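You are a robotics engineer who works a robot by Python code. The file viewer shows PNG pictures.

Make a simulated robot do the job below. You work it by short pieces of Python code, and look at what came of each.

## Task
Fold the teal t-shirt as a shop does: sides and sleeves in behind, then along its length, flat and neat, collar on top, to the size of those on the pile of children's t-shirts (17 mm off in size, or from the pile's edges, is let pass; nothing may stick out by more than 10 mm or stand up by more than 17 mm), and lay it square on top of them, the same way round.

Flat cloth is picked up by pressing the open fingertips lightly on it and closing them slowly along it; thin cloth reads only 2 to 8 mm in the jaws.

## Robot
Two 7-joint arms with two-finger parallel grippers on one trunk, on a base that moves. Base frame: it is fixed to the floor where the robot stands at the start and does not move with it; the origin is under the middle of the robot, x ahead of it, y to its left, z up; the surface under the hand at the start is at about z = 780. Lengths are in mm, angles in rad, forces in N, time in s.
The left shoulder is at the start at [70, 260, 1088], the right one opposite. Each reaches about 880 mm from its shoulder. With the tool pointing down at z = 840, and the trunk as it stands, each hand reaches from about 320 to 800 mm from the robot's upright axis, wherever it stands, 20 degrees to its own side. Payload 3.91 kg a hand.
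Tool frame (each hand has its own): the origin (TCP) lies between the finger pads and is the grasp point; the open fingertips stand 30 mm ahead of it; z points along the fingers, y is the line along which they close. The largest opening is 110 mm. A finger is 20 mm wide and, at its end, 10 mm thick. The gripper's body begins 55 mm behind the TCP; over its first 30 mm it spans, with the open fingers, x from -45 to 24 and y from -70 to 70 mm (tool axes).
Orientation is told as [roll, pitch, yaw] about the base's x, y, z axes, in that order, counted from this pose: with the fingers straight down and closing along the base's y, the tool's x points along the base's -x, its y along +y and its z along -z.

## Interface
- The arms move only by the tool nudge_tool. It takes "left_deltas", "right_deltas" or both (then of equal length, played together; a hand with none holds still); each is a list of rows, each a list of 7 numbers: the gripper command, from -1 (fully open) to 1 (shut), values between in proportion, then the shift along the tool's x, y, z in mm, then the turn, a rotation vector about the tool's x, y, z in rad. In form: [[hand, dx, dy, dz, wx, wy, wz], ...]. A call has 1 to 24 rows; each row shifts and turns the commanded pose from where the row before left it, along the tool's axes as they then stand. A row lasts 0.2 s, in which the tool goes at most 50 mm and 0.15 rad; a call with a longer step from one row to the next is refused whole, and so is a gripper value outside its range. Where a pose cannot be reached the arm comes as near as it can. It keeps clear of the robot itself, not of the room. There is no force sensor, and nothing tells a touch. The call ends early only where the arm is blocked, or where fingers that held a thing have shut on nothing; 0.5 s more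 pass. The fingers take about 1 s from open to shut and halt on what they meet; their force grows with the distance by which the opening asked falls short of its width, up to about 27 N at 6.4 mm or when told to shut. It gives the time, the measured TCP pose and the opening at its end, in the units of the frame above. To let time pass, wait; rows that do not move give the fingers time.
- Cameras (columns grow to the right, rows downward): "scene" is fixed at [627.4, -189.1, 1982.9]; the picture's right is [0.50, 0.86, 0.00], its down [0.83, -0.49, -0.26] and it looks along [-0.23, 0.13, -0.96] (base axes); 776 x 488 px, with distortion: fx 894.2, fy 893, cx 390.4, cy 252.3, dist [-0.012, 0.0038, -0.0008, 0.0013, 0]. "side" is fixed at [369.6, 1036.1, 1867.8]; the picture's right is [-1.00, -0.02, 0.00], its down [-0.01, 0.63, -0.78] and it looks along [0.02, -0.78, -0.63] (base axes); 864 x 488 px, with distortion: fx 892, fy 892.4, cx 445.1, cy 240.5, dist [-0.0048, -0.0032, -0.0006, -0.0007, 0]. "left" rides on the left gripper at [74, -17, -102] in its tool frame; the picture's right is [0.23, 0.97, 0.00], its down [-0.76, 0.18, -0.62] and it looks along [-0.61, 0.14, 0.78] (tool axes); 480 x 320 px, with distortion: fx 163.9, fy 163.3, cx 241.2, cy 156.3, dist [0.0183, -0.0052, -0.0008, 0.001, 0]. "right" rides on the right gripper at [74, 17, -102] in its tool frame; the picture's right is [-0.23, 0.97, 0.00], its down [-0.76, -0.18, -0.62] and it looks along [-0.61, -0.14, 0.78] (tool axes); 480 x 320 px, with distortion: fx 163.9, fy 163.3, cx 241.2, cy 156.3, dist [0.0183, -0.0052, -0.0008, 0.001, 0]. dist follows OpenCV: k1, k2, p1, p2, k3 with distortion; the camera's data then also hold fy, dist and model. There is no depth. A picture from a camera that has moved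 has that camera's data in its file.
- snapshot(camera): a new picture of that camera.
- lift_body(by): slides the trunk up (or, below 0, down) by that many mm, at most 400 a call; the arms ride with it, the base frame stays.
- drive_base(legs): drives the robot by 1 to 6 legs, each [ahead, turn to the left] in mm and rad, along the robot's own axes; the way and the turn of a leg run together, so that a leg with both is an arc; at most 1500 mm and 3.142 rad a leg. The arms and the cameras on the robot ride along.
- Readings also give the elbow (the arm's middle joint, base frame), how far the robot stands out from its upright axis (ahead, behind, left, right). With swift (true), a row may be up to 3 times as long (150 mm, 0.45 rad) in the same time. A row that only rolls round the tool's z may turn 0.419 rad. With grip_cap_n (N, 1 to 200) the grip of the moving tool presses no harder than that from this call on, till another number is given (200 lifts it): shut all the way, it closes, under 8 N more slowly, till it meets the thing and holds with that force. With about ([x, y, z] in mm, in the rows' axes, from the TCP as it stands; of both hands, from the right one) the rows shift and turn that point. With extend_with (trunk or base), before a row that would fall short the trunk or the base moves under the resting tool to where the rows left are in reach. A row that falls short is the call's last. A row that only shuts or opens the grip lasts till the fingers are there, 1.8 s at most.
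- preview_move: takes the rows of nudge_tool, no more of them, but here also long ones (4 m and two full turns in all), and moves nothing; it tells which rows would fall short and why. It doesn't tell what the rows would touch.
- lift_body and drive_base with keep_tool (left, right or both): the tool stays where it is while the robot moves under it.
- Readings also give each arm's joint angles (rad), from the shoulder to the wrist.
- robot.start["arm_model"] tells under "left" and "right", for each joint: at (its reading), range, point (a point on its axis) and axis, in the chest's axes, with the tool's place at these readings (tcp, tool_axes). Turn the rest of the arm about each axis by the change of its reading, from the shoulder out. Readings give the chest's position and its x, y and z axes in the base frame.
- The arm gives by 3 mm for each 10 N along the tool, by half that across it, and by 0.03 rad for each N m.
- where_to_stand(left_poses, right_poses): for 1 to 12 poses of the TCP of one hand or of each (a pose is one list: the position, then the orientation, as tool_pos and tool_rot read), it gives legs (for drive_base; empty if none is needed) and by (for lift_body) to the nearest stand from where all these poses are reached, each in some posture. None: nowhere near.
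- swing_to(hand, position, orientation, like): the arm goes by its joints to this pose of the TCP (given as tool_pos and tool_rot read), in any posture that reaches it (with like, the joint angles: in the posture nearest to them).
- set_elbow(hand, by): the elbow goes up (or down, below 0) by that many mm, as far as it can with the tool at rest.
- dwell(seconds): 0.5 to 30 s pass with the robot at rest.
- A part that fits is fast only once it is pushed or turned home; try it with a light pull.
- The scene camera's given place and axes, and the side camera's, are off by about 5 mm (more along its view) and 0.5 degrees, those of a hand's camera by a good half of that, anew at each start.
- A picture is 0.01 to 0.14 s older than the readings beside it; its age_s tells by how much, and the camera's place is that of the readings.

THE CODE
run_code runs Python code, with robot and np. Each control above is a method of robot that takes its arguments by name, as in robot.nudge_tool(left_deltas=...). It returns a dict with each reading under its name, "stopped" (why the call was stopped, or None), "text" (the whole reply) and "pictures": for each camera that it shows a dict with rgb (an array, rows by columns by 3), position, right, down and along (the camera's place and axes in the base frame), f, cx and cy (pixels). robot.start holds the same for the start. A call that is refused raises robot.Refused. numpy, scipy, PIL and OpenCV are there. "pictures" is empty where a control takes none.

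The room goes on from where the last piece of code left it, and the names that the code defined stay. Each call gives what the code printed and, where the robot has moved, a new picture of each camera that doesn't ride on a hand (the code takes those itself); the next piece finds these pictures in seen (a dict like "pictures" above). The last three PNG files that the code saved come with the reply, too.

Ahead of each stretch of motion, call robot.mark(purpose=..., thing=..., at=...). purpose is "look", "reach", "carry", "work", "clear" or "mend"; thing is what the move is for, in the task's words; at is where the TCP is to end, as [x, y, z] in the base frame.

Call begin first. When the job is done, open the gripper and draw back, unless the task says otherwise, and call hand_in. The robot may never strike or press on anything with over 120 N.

Request:
begin()

```text
The code runs in /workdir/runs/start0.
time_s: 0.0
left_tool_pos: [370.2, 113.2, 1050.5]
left_tool_rot: [0.002, 0.002, 0.004]
left_finger_gap: 109.9
left_joint angles: [2.613, 0.272, -2.07, 2.21, -0.812, 0.703, -2.751]
left_elbow: [270.0, 336.0, 1402.0]
right_tool_pos: [553.7, -306.7, 991.9]
right_tool_rot: [0.0, 0.0, -0.002]
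right_finger_gap: 109.9
right_joint angles: [2.271, 0.529, -2.257, 1.627, -1.251, 0.574, 2.555]
right_elbow: [342.0, -430.0, 1292.0]
trunk travel left (down, up): [-598.0, 342.0]
robot x, y, heading: [1.7, 2.6, -0.002]
stands out: [610.0, 280.0, 410.0, 510.0]
chest position: [0.2, -0.1, 1088.2]
chest axes: [[1.0, 0.0, -0.0002], [0.0, 1.0, 0.0001], [0.0002, -0.0001, 1.0]]
at 0 s; pictures: scene, side
```

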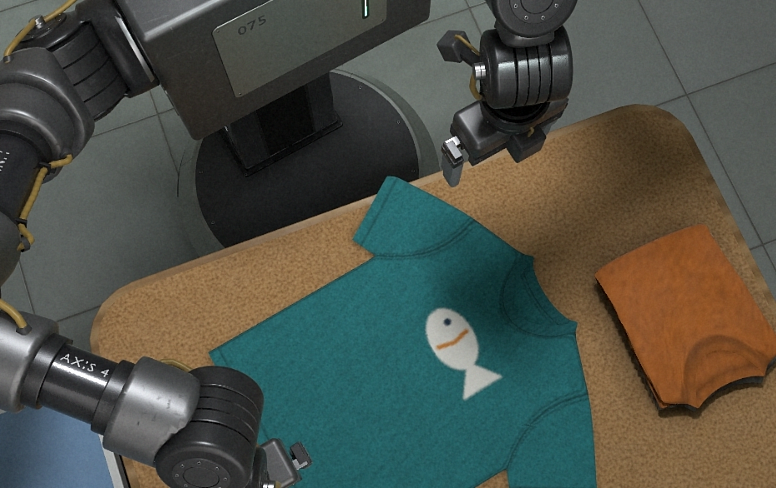

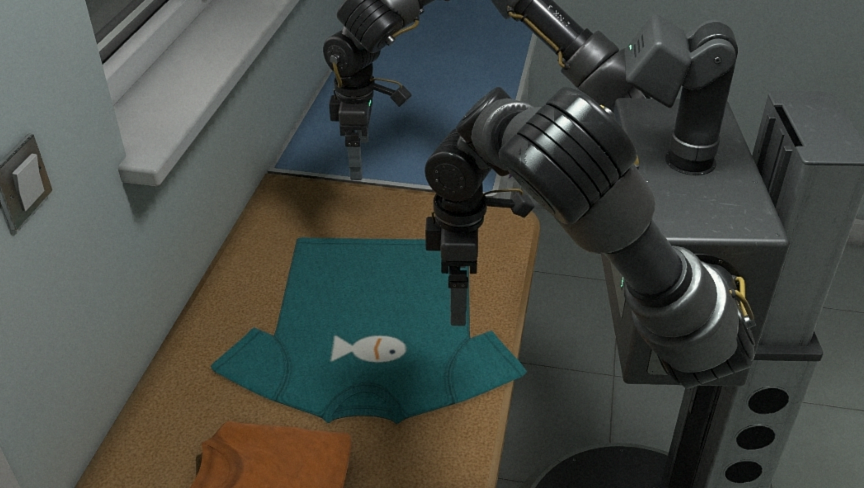

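```python
import numpy as np, cv2, json
from PIL import Image
print(robot.start.keys())
for k,v in robot.start.items():
    if k not in ('pictures','text'): print(k, v)
P={}
for c in ['scene','side','left','right']:
    r=robot.snapshot(camera=c)
    P[c]=r['pictures'][c]
    print(c,{k:v for k,v in P[c].items() if k!='rgb'})
def save(p,name,s=2,box=None):
    a=p['rgb'] if isinstance(p,dict) else p
    a=np.asarray(a,dtype=np.uint8)
    if box: a=a[box[1]:box[3],box[0]:box[2]]
    Image.fromarray(cv2.resize(a,None,fx=s,fy=s,interpolation=cv2.INTER_CUBIC)).save(name)
save(P['scene'],'scene.png',2)
save(P['left'],'left.png',2)
save(P['right'],'right.png',2)
```

```text
dict_keys(['stopped', 'text', 'time_s', 'left_tool_pos', 'left_tool_rot', 'left_finger_gap', 'left_joint angles', 'left_elbow', 'right_tool_pos', 'right_tool_rot', 'right_finger_gap', 'right_joint angles', 'right_elbow', 'trunk travel left (down, up)', 'robot x, y, heading', 'stands out', 'chest position', 'chest axes', 'pictures', 'arm_model'])
stopped None
time_s 0.0
left_tool_pos [370.2, 113.2, 1050.5]
left_tool_rot [0.002, 0.002, 0.004]
left_finger_gap 109.9
left_joint angles [2.613, 0.272, -2.07, 2.21, -0.812, 0.703, -2.751]
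left_elbow [270.0, 336.0, 1402.0]
right_tool_pos [553.7, -306.7, 991.9]
right_tool_rot [0.0, 0.0, -0.002]
right_finger_gap 109.9
right_joint angles [2.271, 0.529, -2.257, 1.627, -1.251, 0.574, 2.555]
right_elbow [342.0, -430.0, 1292.0]
trunk travel left (down, up) [-598.0, 342.0]
robot x, y, heading [1.7, 2.6, -0.002]
stands out [610.0, 280.0, 410.0, 510.0]
chest position [0.2, -0.1, 1088.2]
chest axes [[1.0, 0.0, -0.0002], [0.0, 1.0, 0.0001], [0.0002, -0.0001, 1.0]]
arm_model {'left': {'at': [2.61346, 0.27245, -2.06944, 2.21011, -0.81123, 0.70389, -2.75046], 'range': [[-1.15192, 2.96706], [-0.40143, 2.56563], [-2.56563, 2.56563], [0.03491, 2.51327], [-1.46608, 1.46608], [-2.00713, 2.00713], [-3.00197, 3.00197]], 'point': [[69.8, 187.9, 0.1], [69.8, 260.2, 0.1], [124.9, 290.8, 94.5], [269.9, 335.8, 313.8], [323.8, 132.1, 211.7], [370.1, 113.2, 152.5], [370.0, 113.2, 97.5]], 'axis': [[0.0, -1.0, 0.0001], [-0.8639, 0.0, 0.5037], [-0.4851, -0.2691, -0.832], [0.6938, 0.4606, -0.5535], [-0.7069, 0.2888, -0.6457], [0.378, 0.9258, 0.0003], [0.0016, -0.0009, 1.0]], 'slides': [False, False, False, False, False, False, False], 'tcp': [369.8, 113.3, -37.5], 'tool_axes': [[-1.0, -0.0034, 0.0016], [-0.0034, 1.0, 0.001], [-0.0016, 0.0009, -1.0]]}, 'right': {'at': [2.2712, 0.52814, -2.25723, 1.62682, -1.2514, 0.57404, 2.55446], 'range': [[-1.15192, 2.96706], [-0.40143, 2.56563], [-2.56563, 2.56563], [0.03491, 2.51327], [-1.46608, 1.46608], [-2.00713, 2.00713], [-3.00197, 3.00197]], 'point': [[69.8, -187.7, 0.1], [69.8, -260.1, 0.1], [144.8, -317.3, 63.3], [341.6, -430.1, 203.6], [518.4, -283.1, 159.1], [553.4, -306.5, 94.0], [553.4, -306.5, 39.0]], 'axis': [[0.0, -1.0, 0.0001], [0.6447, 0.0, -0.7645], [0.6603, -0.5039, 0.5568], [-0.2545, 0.5474, 0.7972], [0.6989, -0.4657, 0.5429], [0.5547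, 0.832, -0.0004], [-0.0004, -0.0003, -1.0]], 'slides': [False, False, False, False, False, False, False], 'tcp': [553.3, -306.6, -96.0], 'tool_axes': [[-1.0, 0.0009, 0.0004], [0.0009, 1.0, -0.0003], [-0.0004, -0.0003, -1.0]]}}
scene {'position': array([ 627.4, -189.1, 1982.9]), 'right': array([0.5032, 0.8642, 0.    ]), 'down': array([ 0.8339, -0.4855, -0.2624]), 'along': array([-0.2268,  0.132 , -0.965 ]), 'f': 894.2, 'cx': 390.4, 'cy': 252.3, 'fy': 893.0, 'dist': array([-0.012 ,  0.0038, -0.0008,  0.0013,  0.    ]), 'model': 'radial', 'age_s': 0.092}
side {'position': array([ 369.6, 1036.1, 1867.8]), 'right': array([-0.9997, -0.0234,  0.    ]), 'down': array([-0.0147,  0.6276, -0.7784]), 'along': array([ 0.0182, -0.7782, -0.6278]), 'f': 892.0, 'cx': 445.1, 'cy': 240.5, 'fy': 892.4, 'dist': array([-0.0048, -0.0032, -0.0006, -0.0007,  0.    ]), 'model': 'radial', 'age_s': 0.043}
left {'position': array([ 296.3,   96. , 1151.7]), 'right': array([-0.2305,  0.9731,  0.002 ]), 'down': array([0.7622, 0.1792, 0.622 ]), 'along': array([ 0.6049,  0.1448, -0.783 ]), 'f': 163.9, 'cx': 241.2, 'cy': 156.3, 'fy': 163.3, 'dist': array([ 0.0183, -0.0052, -0.0008,  0.001 ,  0.    ]), 'model': 'radial', 'age_s': 0.046}
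right {'position': array([ 479.5, -290. , 1094. ]), 'right': array([2.286e-01, 9.735e-01, 5.000e-04]), 'down': array([ 0.7618, -0.1792,  0.6225]), 'along': array([ 0.6061, -0.142 , -0.7826]), 'f': 163.9, 'cx': 241.2, 'cy': 156.3, 'fy': 163.3, 'dist': array([ 0.0183, -0.0052, -0.0008,  0.001 ,  0.    ]), 'model': 'radial', 'age_s': 0.038}
at 0 s; pictures: scene.png, left.png, right.png
```

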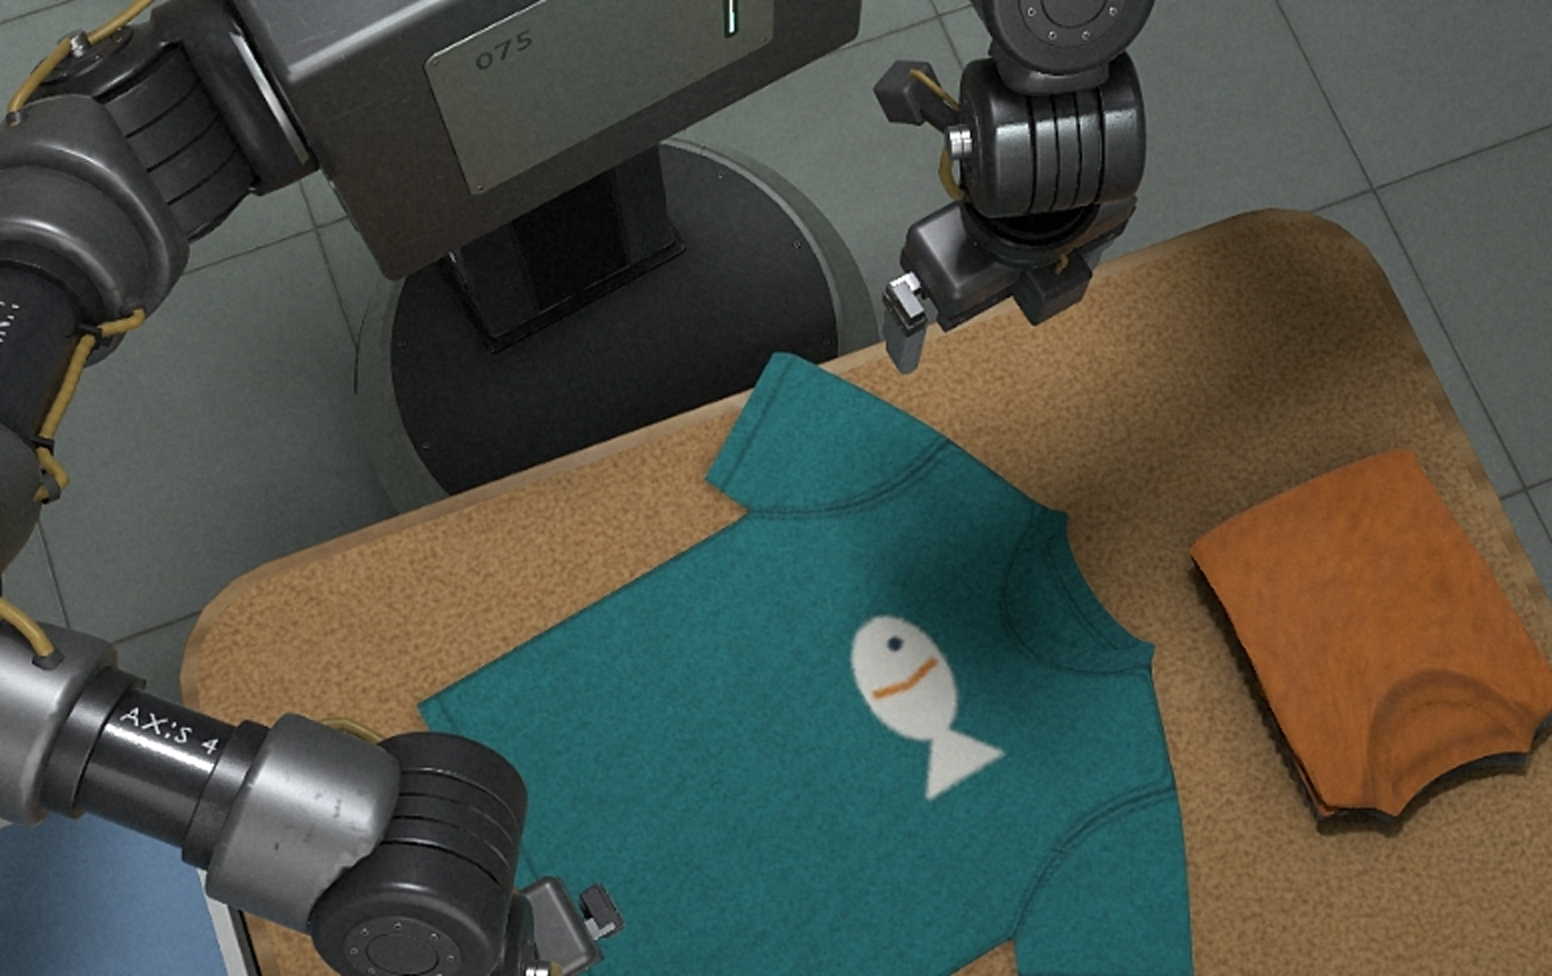

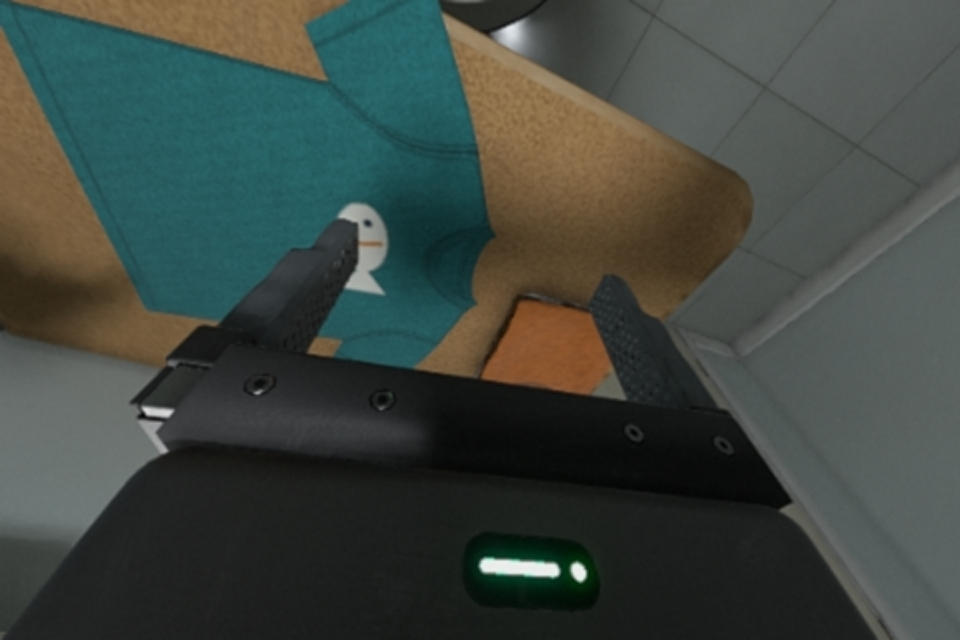

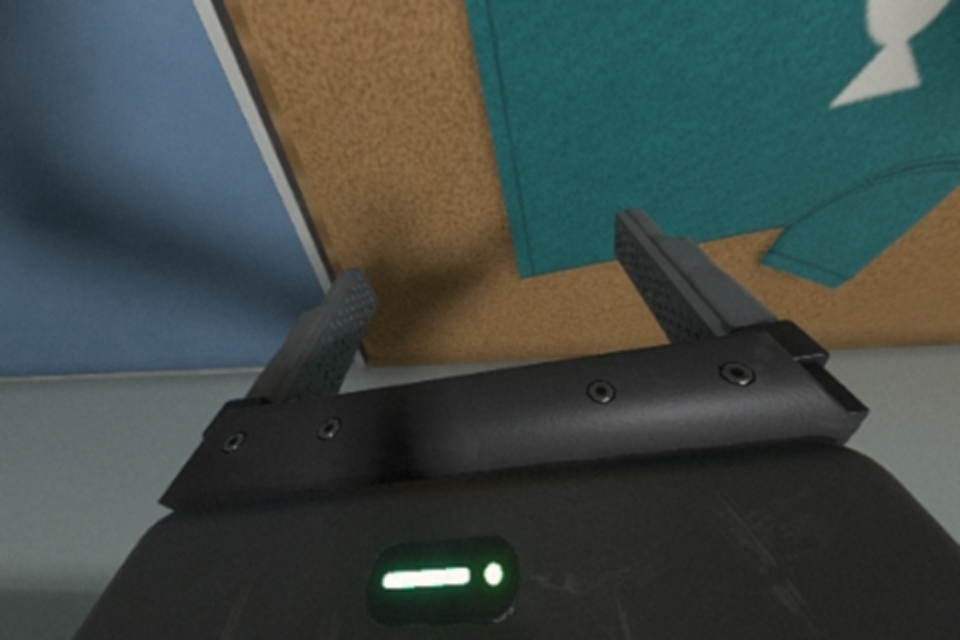

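```python
def K(p): return np.array([[p['f'],0,p['cx']],[0,p.get('fy',p['f']),p['cy']],[0,0,1.]])
def Rm(p):
    R=np.array([p['right'],p['down'],p['along']],float)
    u,s,vt=np.linalg.svd(R); return u@vt
def proj(p,X):
    X=np.asarray(X,float).reshape(-1,3)
    Xc=(X-p['position'])@Rm(p).T
    x=Xc[:,0]/Xc[:,2]; y=Xc[:,1]/Xc[:,2]
    k1,k2,p1,p2,k3=p['dist']; r2=x*x+y*y
    d=1+k1*r2+k2*r2*r2+k3*r2**3
    xd=x*d+2*p1*x*y+p2*(r2+2*x*x); yd=y*d+p1*(r2+2*y*y)+2*p2*x*y
    uv=np.stack([p['f']*xd+p['cx'],p['fy']*yd+p['cy']],1)
    uv[(Xc[:,2]<=0)|(r2>4.5)]=-1e4
    return uv
def ray(p,uv):
    n=cv2.undistortPoints(np.array(uv,float).reshape(-1,1,2),K(p),np.array(p['dist'],float)).reshape(-1,2)
    d=np.c_[n,np.ones(len(n))]@Rm(p)
    return d/np.linalg.norm(d,axis=1,keepdims=True)
def bp(p,uv,z):
    d=ray(p,uv); t=(z-p['position'][2])/d[:,2]
    return p['position']+d*t[:,None]
def tri(obs):
    A=np.zeros((3,3)); b=np.zeros(3)
    for p,uv in obs:
        d=ray(p,[uv])[0]; M=np.eye(3)-np.outer(d,d); A+=M; b+=M@p['position']
    X=np.linalg.solve(A,b)
    return X,[float(np.linalg.norm(np.cross(X-p['position'],ray(p,[uv])[0]))) for p,uv in obs]
def ortho(p,z=780,xr=(150,950),yr=(-600,600),s=1.2,grid=50,name=None,marks=()):
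    # picture: up=+x, left=+y
    xs=np.arange(xr[1],xr[0],-1/s); ys=np.arange(yr[1],yr[0],-1/s)
    Xg,Yg=np.meshgrid(xs,ys,indexing='ij')
    uv=proj(p,np.stack([Xg.ravel(),Yg.ravel(),np.full(Xg.size,z)],1)).astype(np.float32)
    im=cv2.remap(np.asarray(p['rgb'],np.uint8),uv[:,0].reshape(Xg.shape),uv[:,1].reshape(Xg.shape),cv2.INTER_CUBIC)
    if grid:
        ov=im.copy()
        for x in range(int(np.ceil(xr[0]/grid)*grid),xr[1],grid):
            r=int(round((xr[1]-x)*s)); cv2.line(ov,(0,r),(im.shape[1],r),(255,255,255),1)
        for y in range(int(np.ceil(yr[0]/grid)*grid),yr[1],grid):
            c=int(round((yr[1]-y)*s)); cv2.line(ov,(c,0),(c,im.shape[0]),(255,255,255),1)
        im=cv2.addWeighted(im,0.8,ov,0.2,0)
        for x in range(int(np.ceil(xr[0]/grid)*grid),xr[1],grid):
            r=int(round((xr[1]-x)*s)); cv2.putText(im,str(x),(2,r-2),0,0.4,(255,255,0),1)
        for y in range(int(np.ceil(yr[0]/grid)*grid),yr[1],grid):
            c=int(round((yr[1]-y)*s)); cv2.putText(im,str(y),(c+2,12),0,0.4,(255,255,0),1)
    for m in marks:
        cv2.circle(im,(int(round((yr[1]-m[1])*s)),int(round((xr[1]-m[0])*s))),3,(255,0,0),-1)
    if name: Image.fromarray(im).save(name)
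    return im
ortho(P['scene'],name='o1.png'); ortho(P['side'],name='o2.png'); save(P['side'],'side.png',2)
```

```text
at 0 s; pictures: o1.png, o2.png, side.png
```

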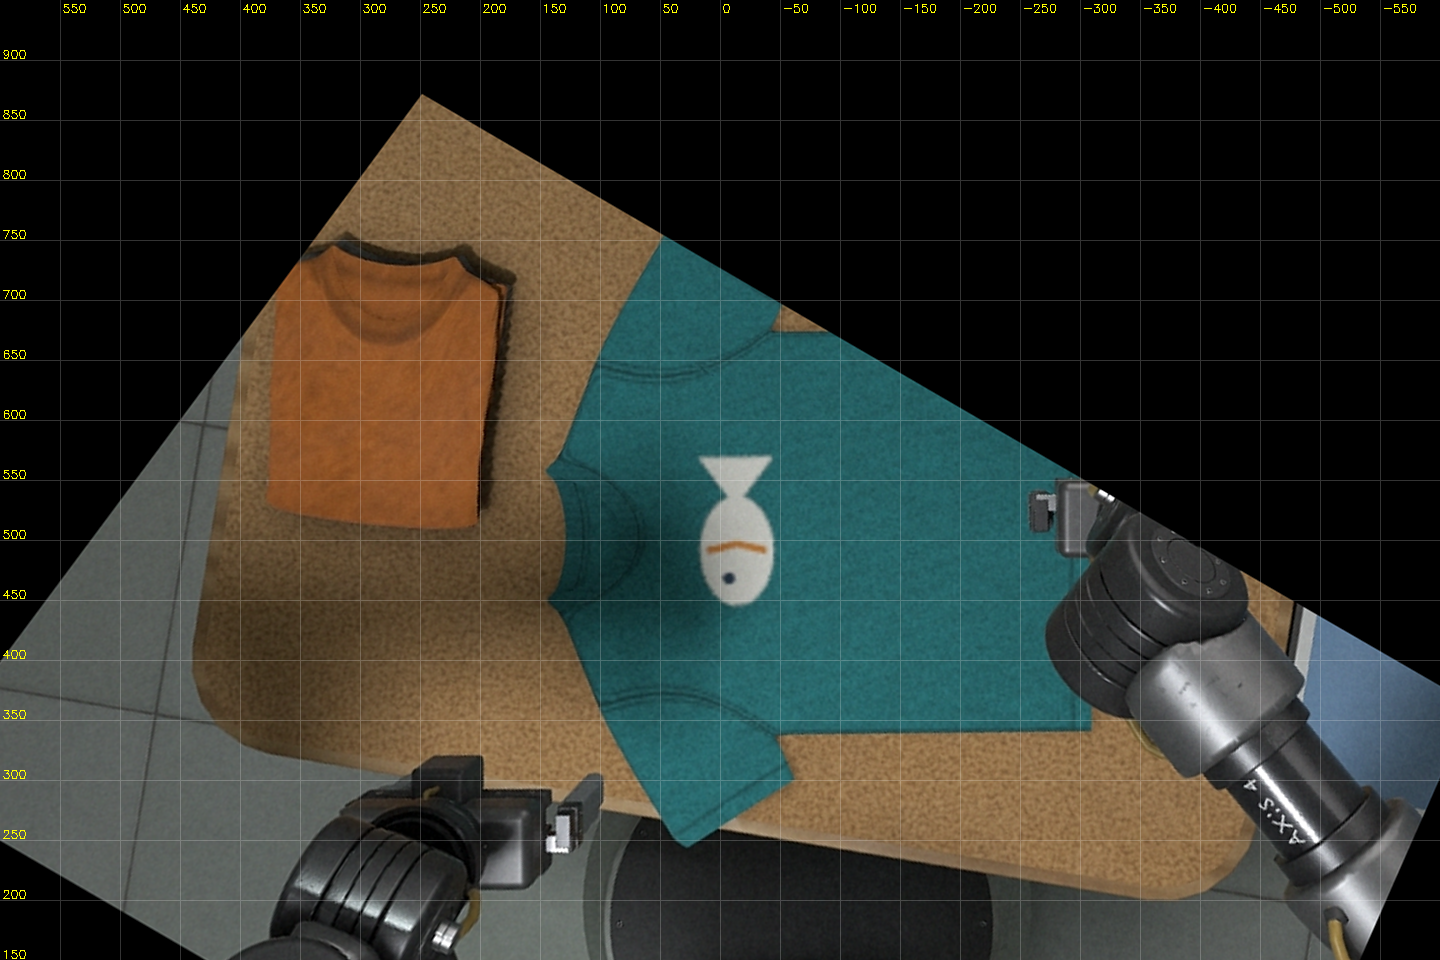

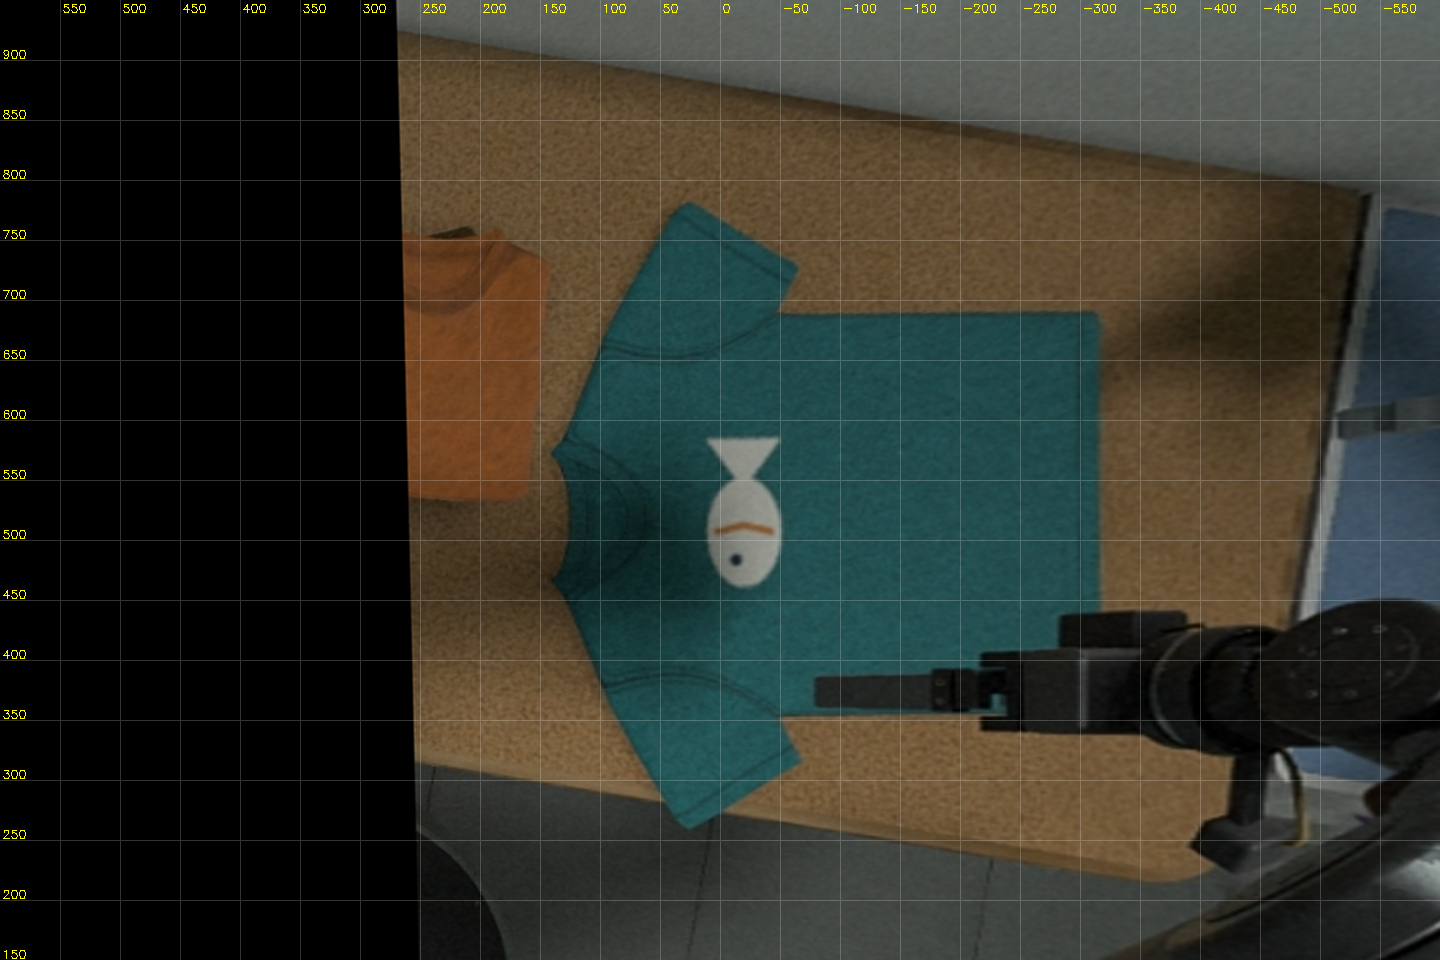

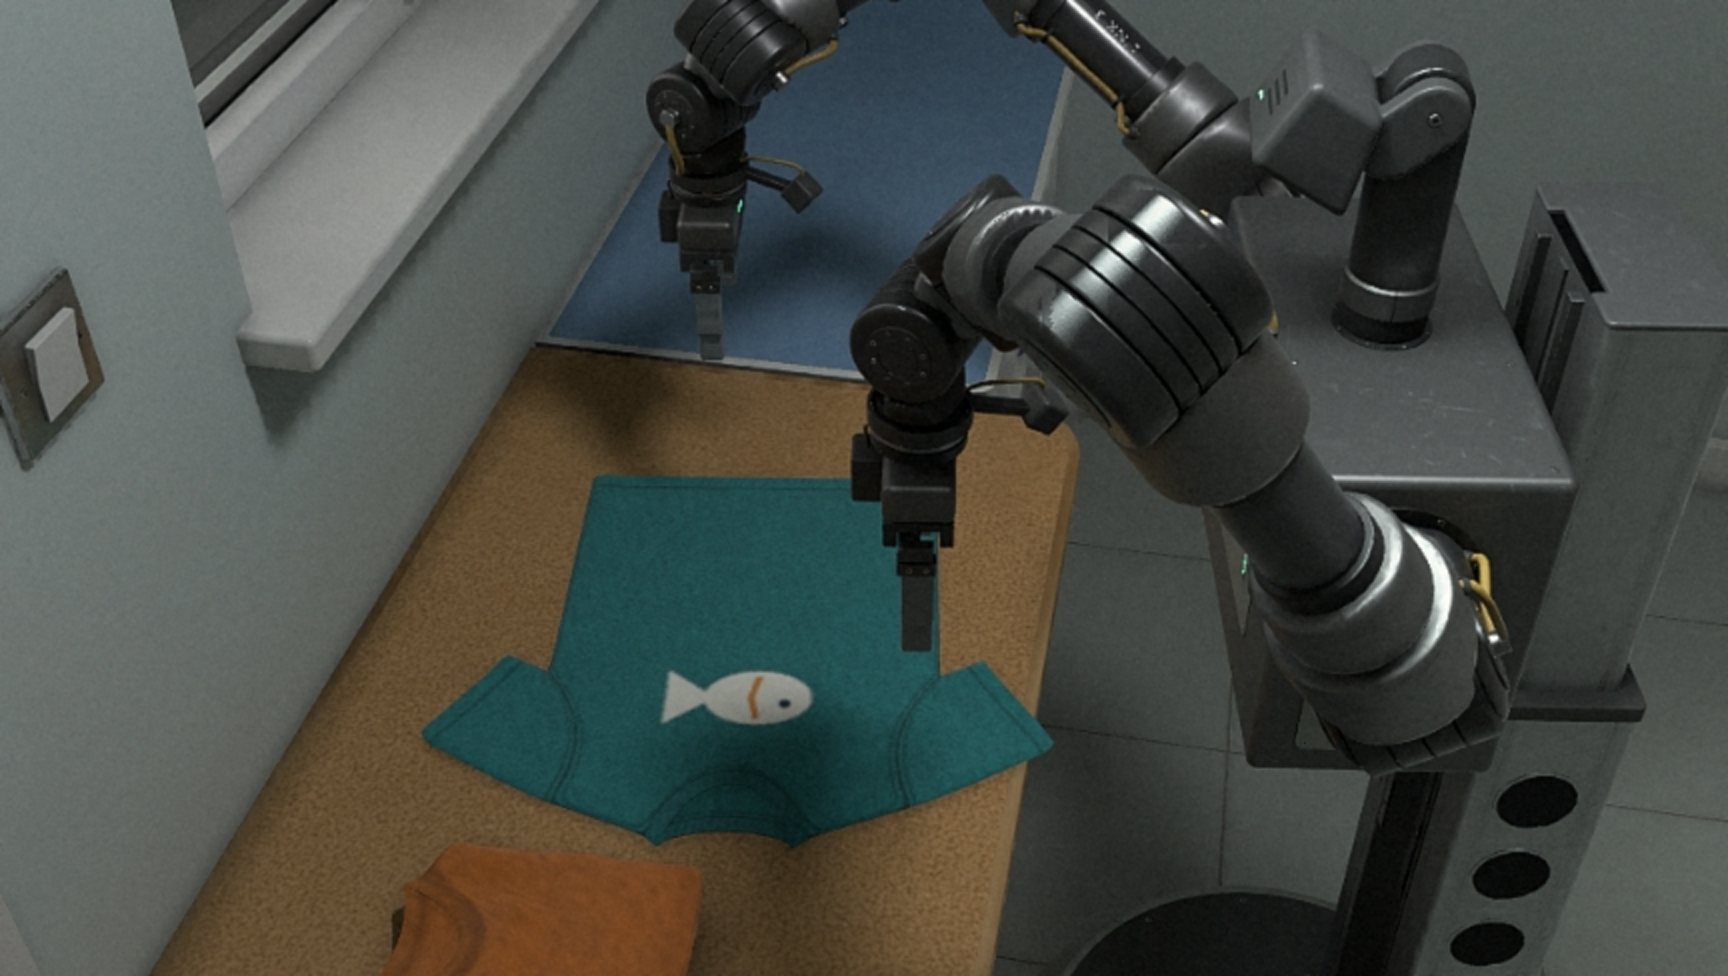

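```python
ortho(P['left'],name='o1.png'); ortho(P['right'],name='o2.png'); save(P['scene'],'pile.png',5,(570,200,776,440))
```

```text
at 0 s; pictures: o1.png, o2.png, pile.png
```

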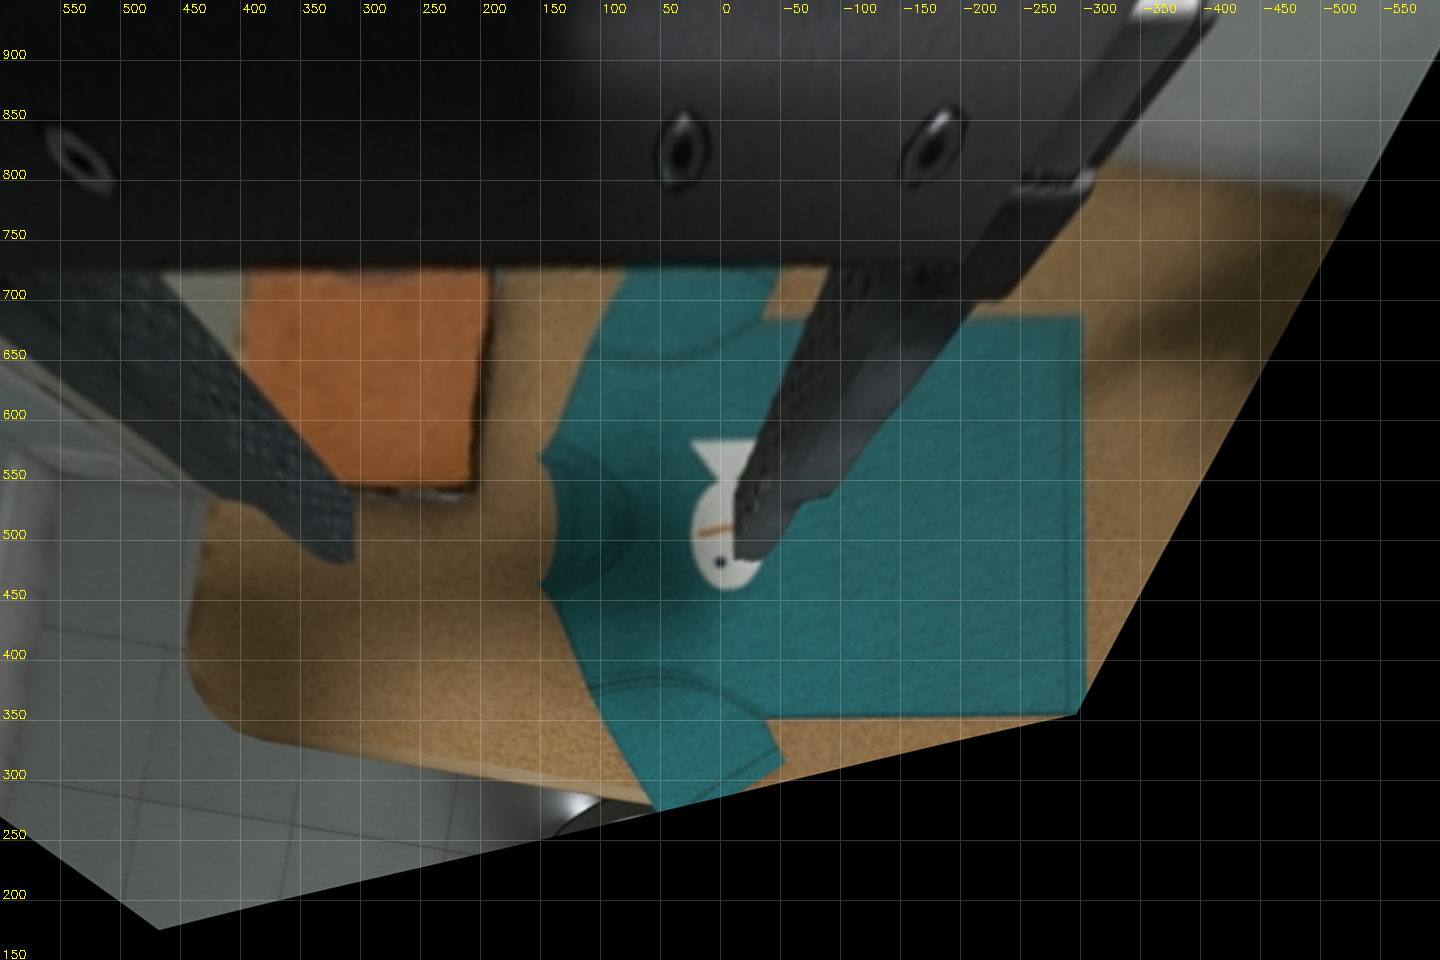

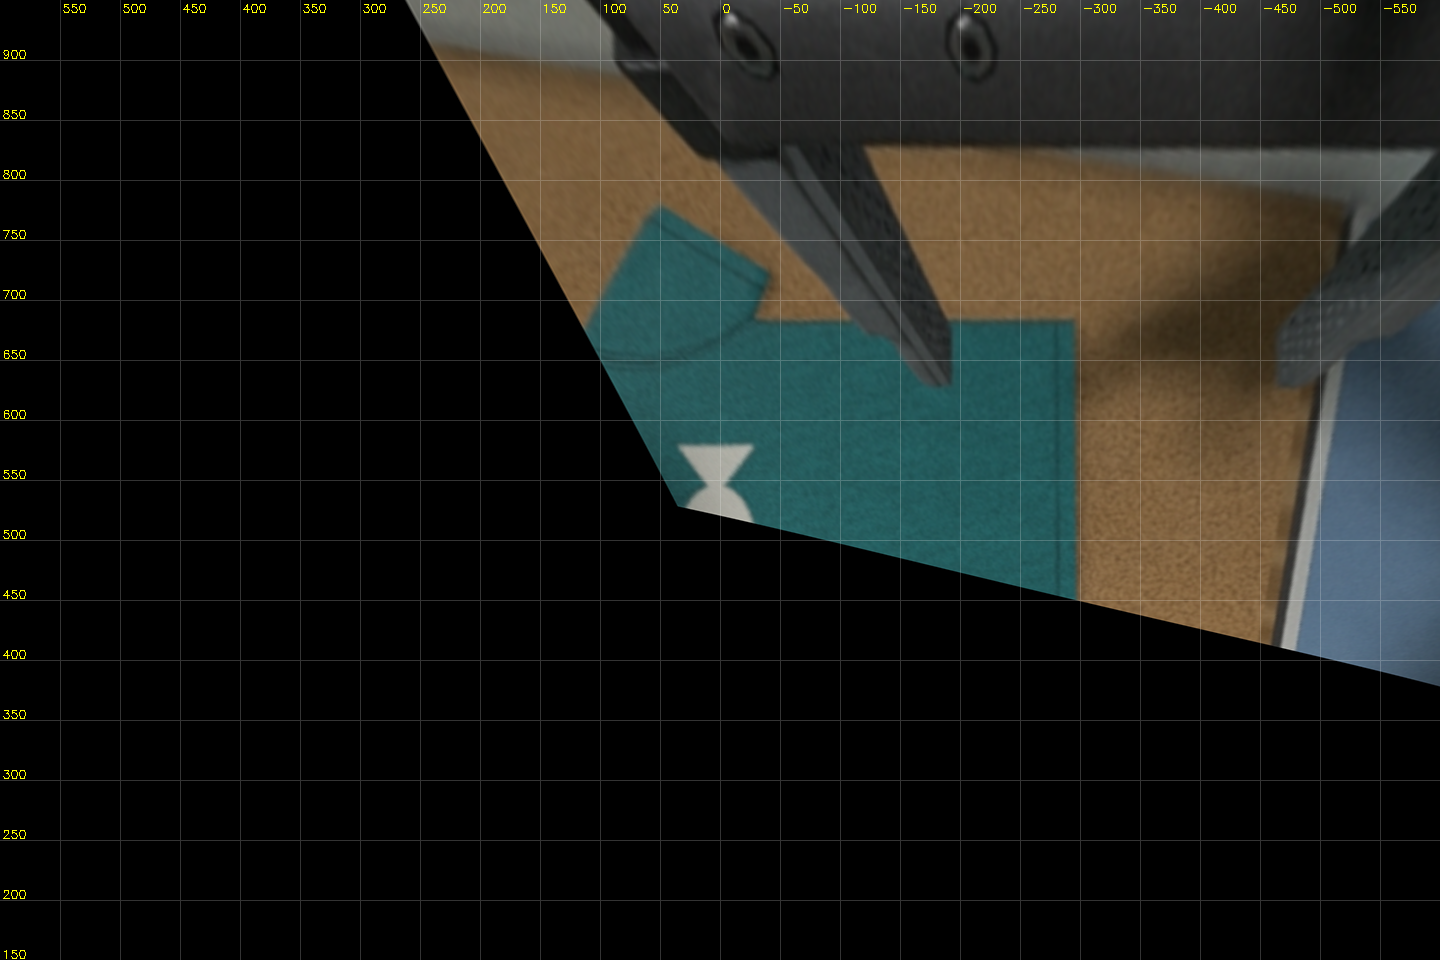

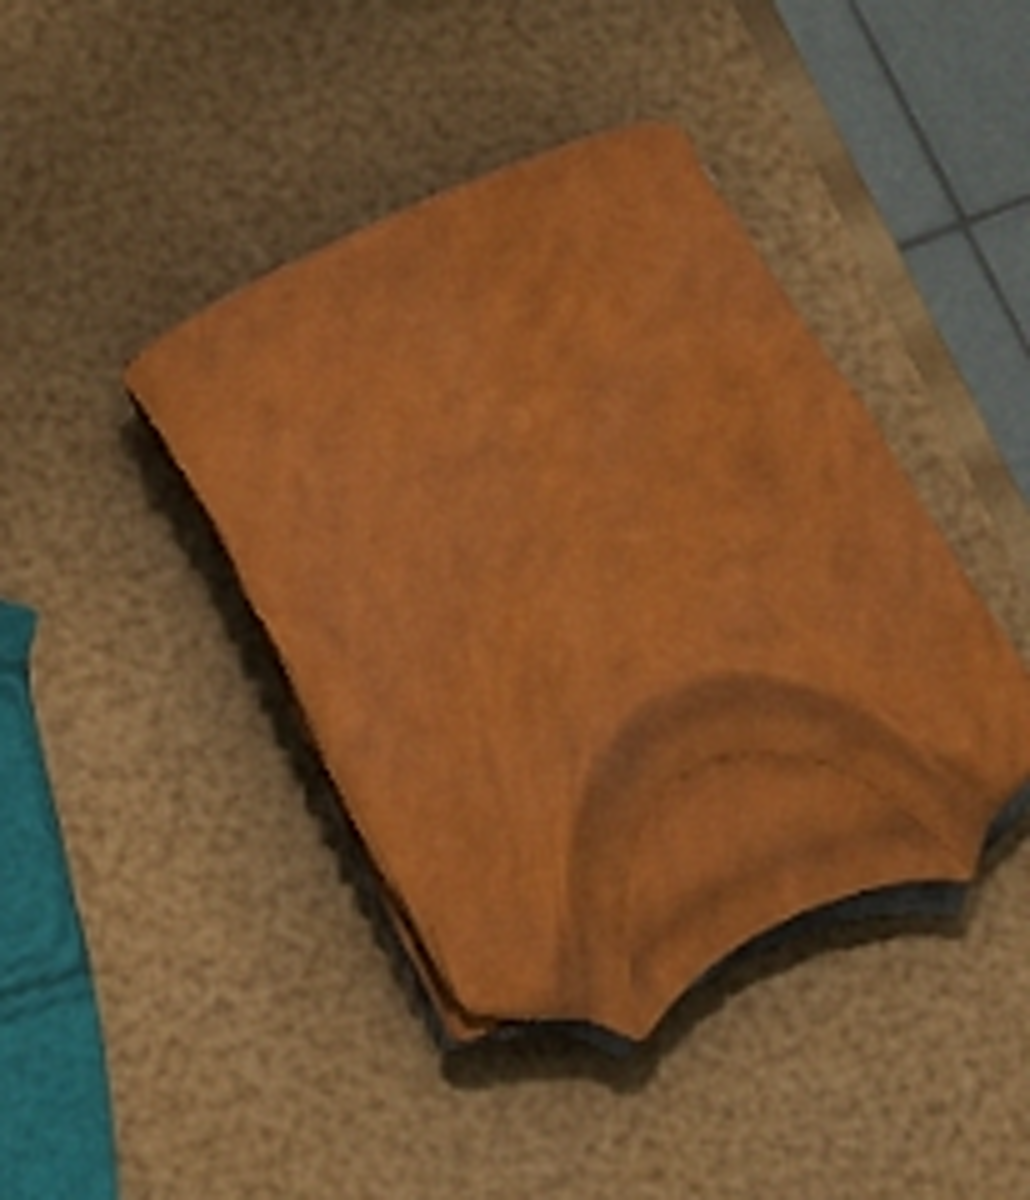

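```python
from scipy.optimize import least_squares
from scipy.spatial.transform import Rotation as Rot
picks={'scene':dict(eye=(729,578),tL=(698,456),tR=(773,456),na=(778,735),ns=(795,777),nt=(687,848),nh=(1091,730),fa=(773,332),cf=(546,470),cn=(547,601)),
'side':dict(eye=(736,560),tL=(706,438),tR=(781,438),na=(779,716),ns=(802,761),nt=(688,829),fa=(778,314),fs=(799,267),ft=(688,201),fh=(1099,312),cf=(551,453),cn=(551,581)),
'left':dict(eye=(720,562),tL=(690,440),na=(765,719),ns=(785,762),fa=(763,320),fh=(1083,315),cf=(537,457),cn=(539,584)),
'right':dict(tL=(677,444),tR=(755,444),fa=(753,320),fs=(772,274),ft=(660,205),fh=(1076,320))}
obs={c:{k:proj(P[c],[950-v[1]/1.2,600-v[0]/1.2,780])[0] for k,v in d.items()} for c,d in picks.items()}
names=sorted({k for d in picks.values() for k in d})
cams=list(picks)
def corr(p,d):
    q=dict(p); R=Rm(p)
    q['position']=p['position']+d[:3]@R
    R2=Rot.from_rotvec(d[3:6]).as_matrix()@R
    q['right'],q['down'],q['along']=R2
    return q
save(P['side'],'a.png',8,(320,130,400,200)); save(P['side'],'b.png',8,(420,270,500,340)); save(P['scene'],'c.png',8,(420,125,500,200))
def toolR(rot):
    return Rot.from_euler('xyz',rot).as_matrix()@np.diag([-1.,1,-1])
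for h in ['left','right']:
    R=toolR(robot.start[h+'_tool_rot']); t=np.array(robot.start[h+'_tool_pos'])
    for sy in (1,-1):
        X=np.array([t+R@np.array([a,sy*b,30]) for a in (10,-10) for b in (55,65)])
        print(h,sy,'side',proj(P['side'],X).round(1).tolist(),'scene',proj(P['scene'],X).round(1).tolist(), 'own',proj(P[h],X).round(1).tolist())
```

```text
left 1 side [[467.2, 325.4], [467.2, 330.6], [452.5, 325.2], [452.4, 330.4]] scene [[540.8, 128.1], [548.0, 124.1], [550.2, 142.0], [557.5, 137.9]] own [[301.3, 134.6], [311.3, 136.6], [292.2, 151.4], [301.5, 153.2]]
left -1 side [[467.3, 272.3], [467.3, 267.8], [453.5, 272.1], [453.5, 267.6]] scene [[459.9, 173.5], [452.4, 177.6], [469.1, 187.7], [461.6, 191.9]] own [[178.6, 108.6], [166.0, 105.8], [178.8, 129.4], [167.2, 127.1]]
right 1 side [[363.5, 180.6], [362.9, 183.9], [352.1, 180.4], [351.5, 183.7]] scene [[304.3, 457.0], [312.1, 452.4], [312.9, 472.9], [320.8, 468.3]] own [[303.7, 108.2], [316.3, 105.5], [303.6, 128.9], [315.1, 126.6]]
right -1 side [[369.2, 146.6], [369.6, 143.6], [358.4, 146.4], [359.0, 143.5]] scene [[216.7, 508.0], [208.6, 512.7], [225.0, 524.4], [216.9, 529.2]] own [[181.7, 134.2], [171.9, 136.3], [190.7, 151.0], [181.5, 152.8]]
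at 0 s; pictures: a.png, b.png, c.png
```

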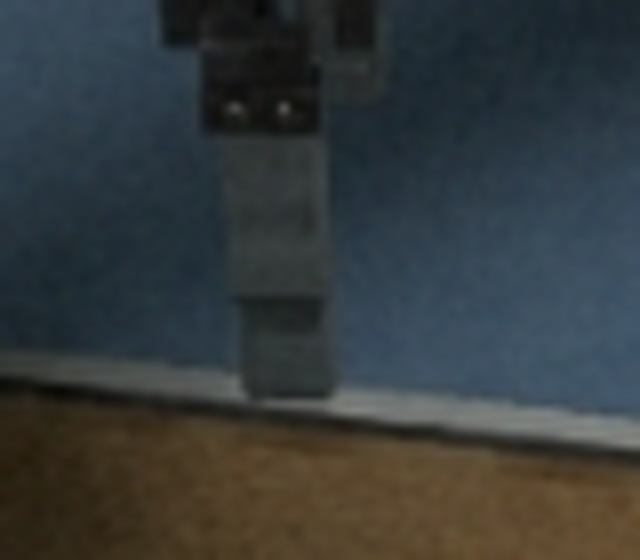

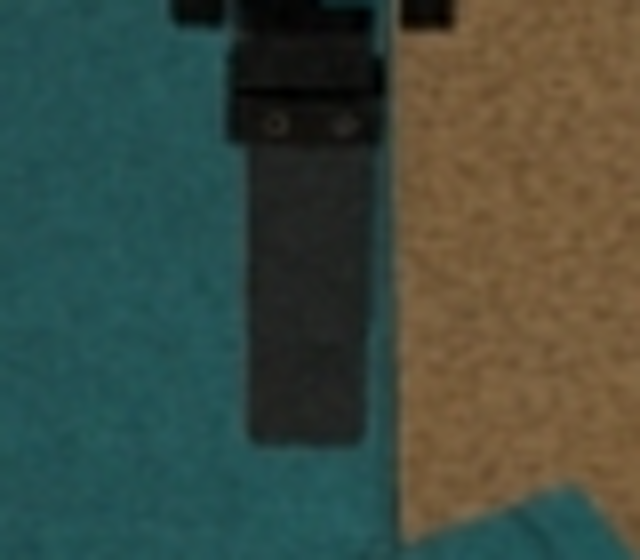

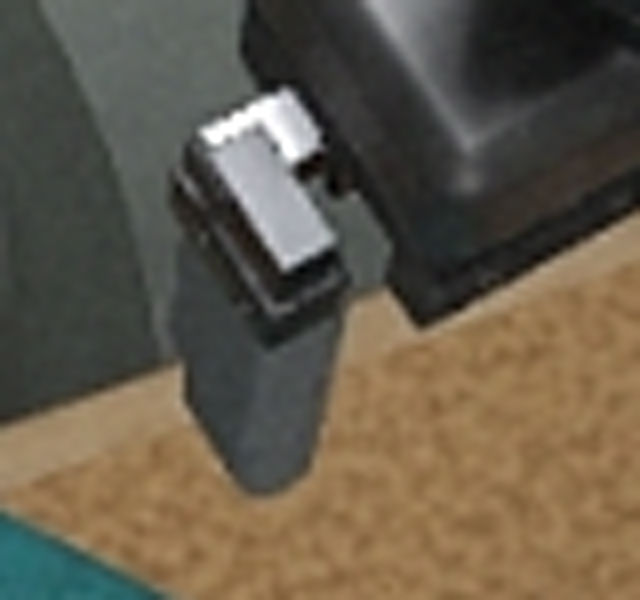

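```python
def tp(h,v,rd=robot.start):
    return np.array(rd[h+'_tool_pos'])+toolR(rd[h+'_tool_rot'])@np.array(v,float)
known=[('side',tp('left',[0,64,30]),(457.9,325.1)),('side',tp('right',[0,64,30]),(355.8,179.3)),
       ('scene',tp('left',[-9,-64,30]),(451.3,186.3)),('scene',tp('left',[9,-64,30]),(442.6,174.5))]
X0={k:np.mean([bp(P[c],[obs[c][k]],780)[0] for c in cams if k in obs[c]],0) for k in names}
def res(v):
    D={c:v[6*i:6*i+6] for i,c in enumerate(cams)}; z=v[24]
    Q={c:corr(P[c],D[c]) for c in cams}
    r=[]
    for c in cams:
        sp,sr=(5,0.009) if c in('scene','side') else (2.5,0.005)
        r+=list(D[c][:3]/(np.array([1,1,1.8])*sp/1.5))+list(D[c][3:]/(sr/1.3))
        for k,uv in obs[c].items():
            i=names.index(k); X=[v[25+2*i],v[26+2*i],z]
            r+=list((proj(Q[c],X)[0]-uv)/(0.7 if c in('scene','side') else 0.5))
    for c,X,uv in known: r+=list((proj(Q[c],X)[0]-uv)/1.0)
    r.append((z-783)/10)
    return np.array(r)
v0=np.r_[np.zeros(24),782,np.concatenate([X0[k][:2] for k in names])]
sol=least_squares(res,v0,x_scale='jac'); v=sol.x
cov=np.linalg.inv(sol.jac.T@sol.jac)
print('cost',sol.cost,len(sol.fun),'z',v[24],np.sqrt(cov[24,24]))
D={c:v[6*i:6*i+6] for i,c in enumerate(cams)}
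for c in cams: print(c,D[c].round(4))
F={k:v[25+2*i:27+2*i] for i,k in enumerate(names)}
for k in names: print(k,F[k].round(1))
Q={c:corr(P[c],D[c]) for c in cams}
# pile corners
for nm,a,b in [('near-right',(570+125/5-.5,200+378/5-.5),(701/2-.5,869/2-.5)),('far-right',(570+470/5-.5,200+1005/5-.5),(455/2-.5,845/2-.5)),('collarR',(570+642/5-.5,200+1040/5-.5),(404/2-.5,888/2-.5))]:
    print(nm,tri([(Q['scene'],a),(Q['side'],b)]))
ortho(Q['scene'],z=v[24],name='o1.png'); ortho(Q['side'],z=v[24],name='o2.png')
save(P['left'],'c.png',8,(230,130,330,210))
```

```text
cost 13.48240832391462 105 z 783.2012452273823 1.6164639648189505
scene [ 2.4230e+00  1.3849e+00  5.1825e+00  2.3000e-03 -9.7000e-03 -3.3000e-03]
side [-0.1161  1.3968 -0.7075  0.004  -0.0019  0.0022]
left [ 2.4830e-01  2.9270e-01 -2.2173e+00  3.0000e-04 -1.6000e-03 -7.0000e-04]
right [-7.732e-01  5.865e-01  2.574e+00  2.100e-03  3.200e-03  1.700e-03]
cf [568.4 153. ]
cn [461.4 152.2]
eye [479.3   1.2]
fa [682.2 -35. ]
fh [ 683.4 -298.9]
fs [720.4 -50.2]
ft [775.8  40.8]
na [349.6 -37. ]
nh [ 352.2 -297. ]
ns [313.8 -52.9]
nt [256.4  38. ]
tL [580.2  26.6]
tR [580.3 -36.2]
near-right (array([527.94461114, 200.16971737, 814.82913473]), [1.5109865304012395, 1.5109865304010222])
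far-right (array([712.8367143 , 183.49996089, 816.30653347]), [0.7606226167229531, 0.7606226167231096])
collarR (array([743.65747286, 218.96449236, 809.77510569]), [0.5827737786460276, 0.5827737786459639])
at 0 s; pictures: o1.png, o2.png, c.png
```

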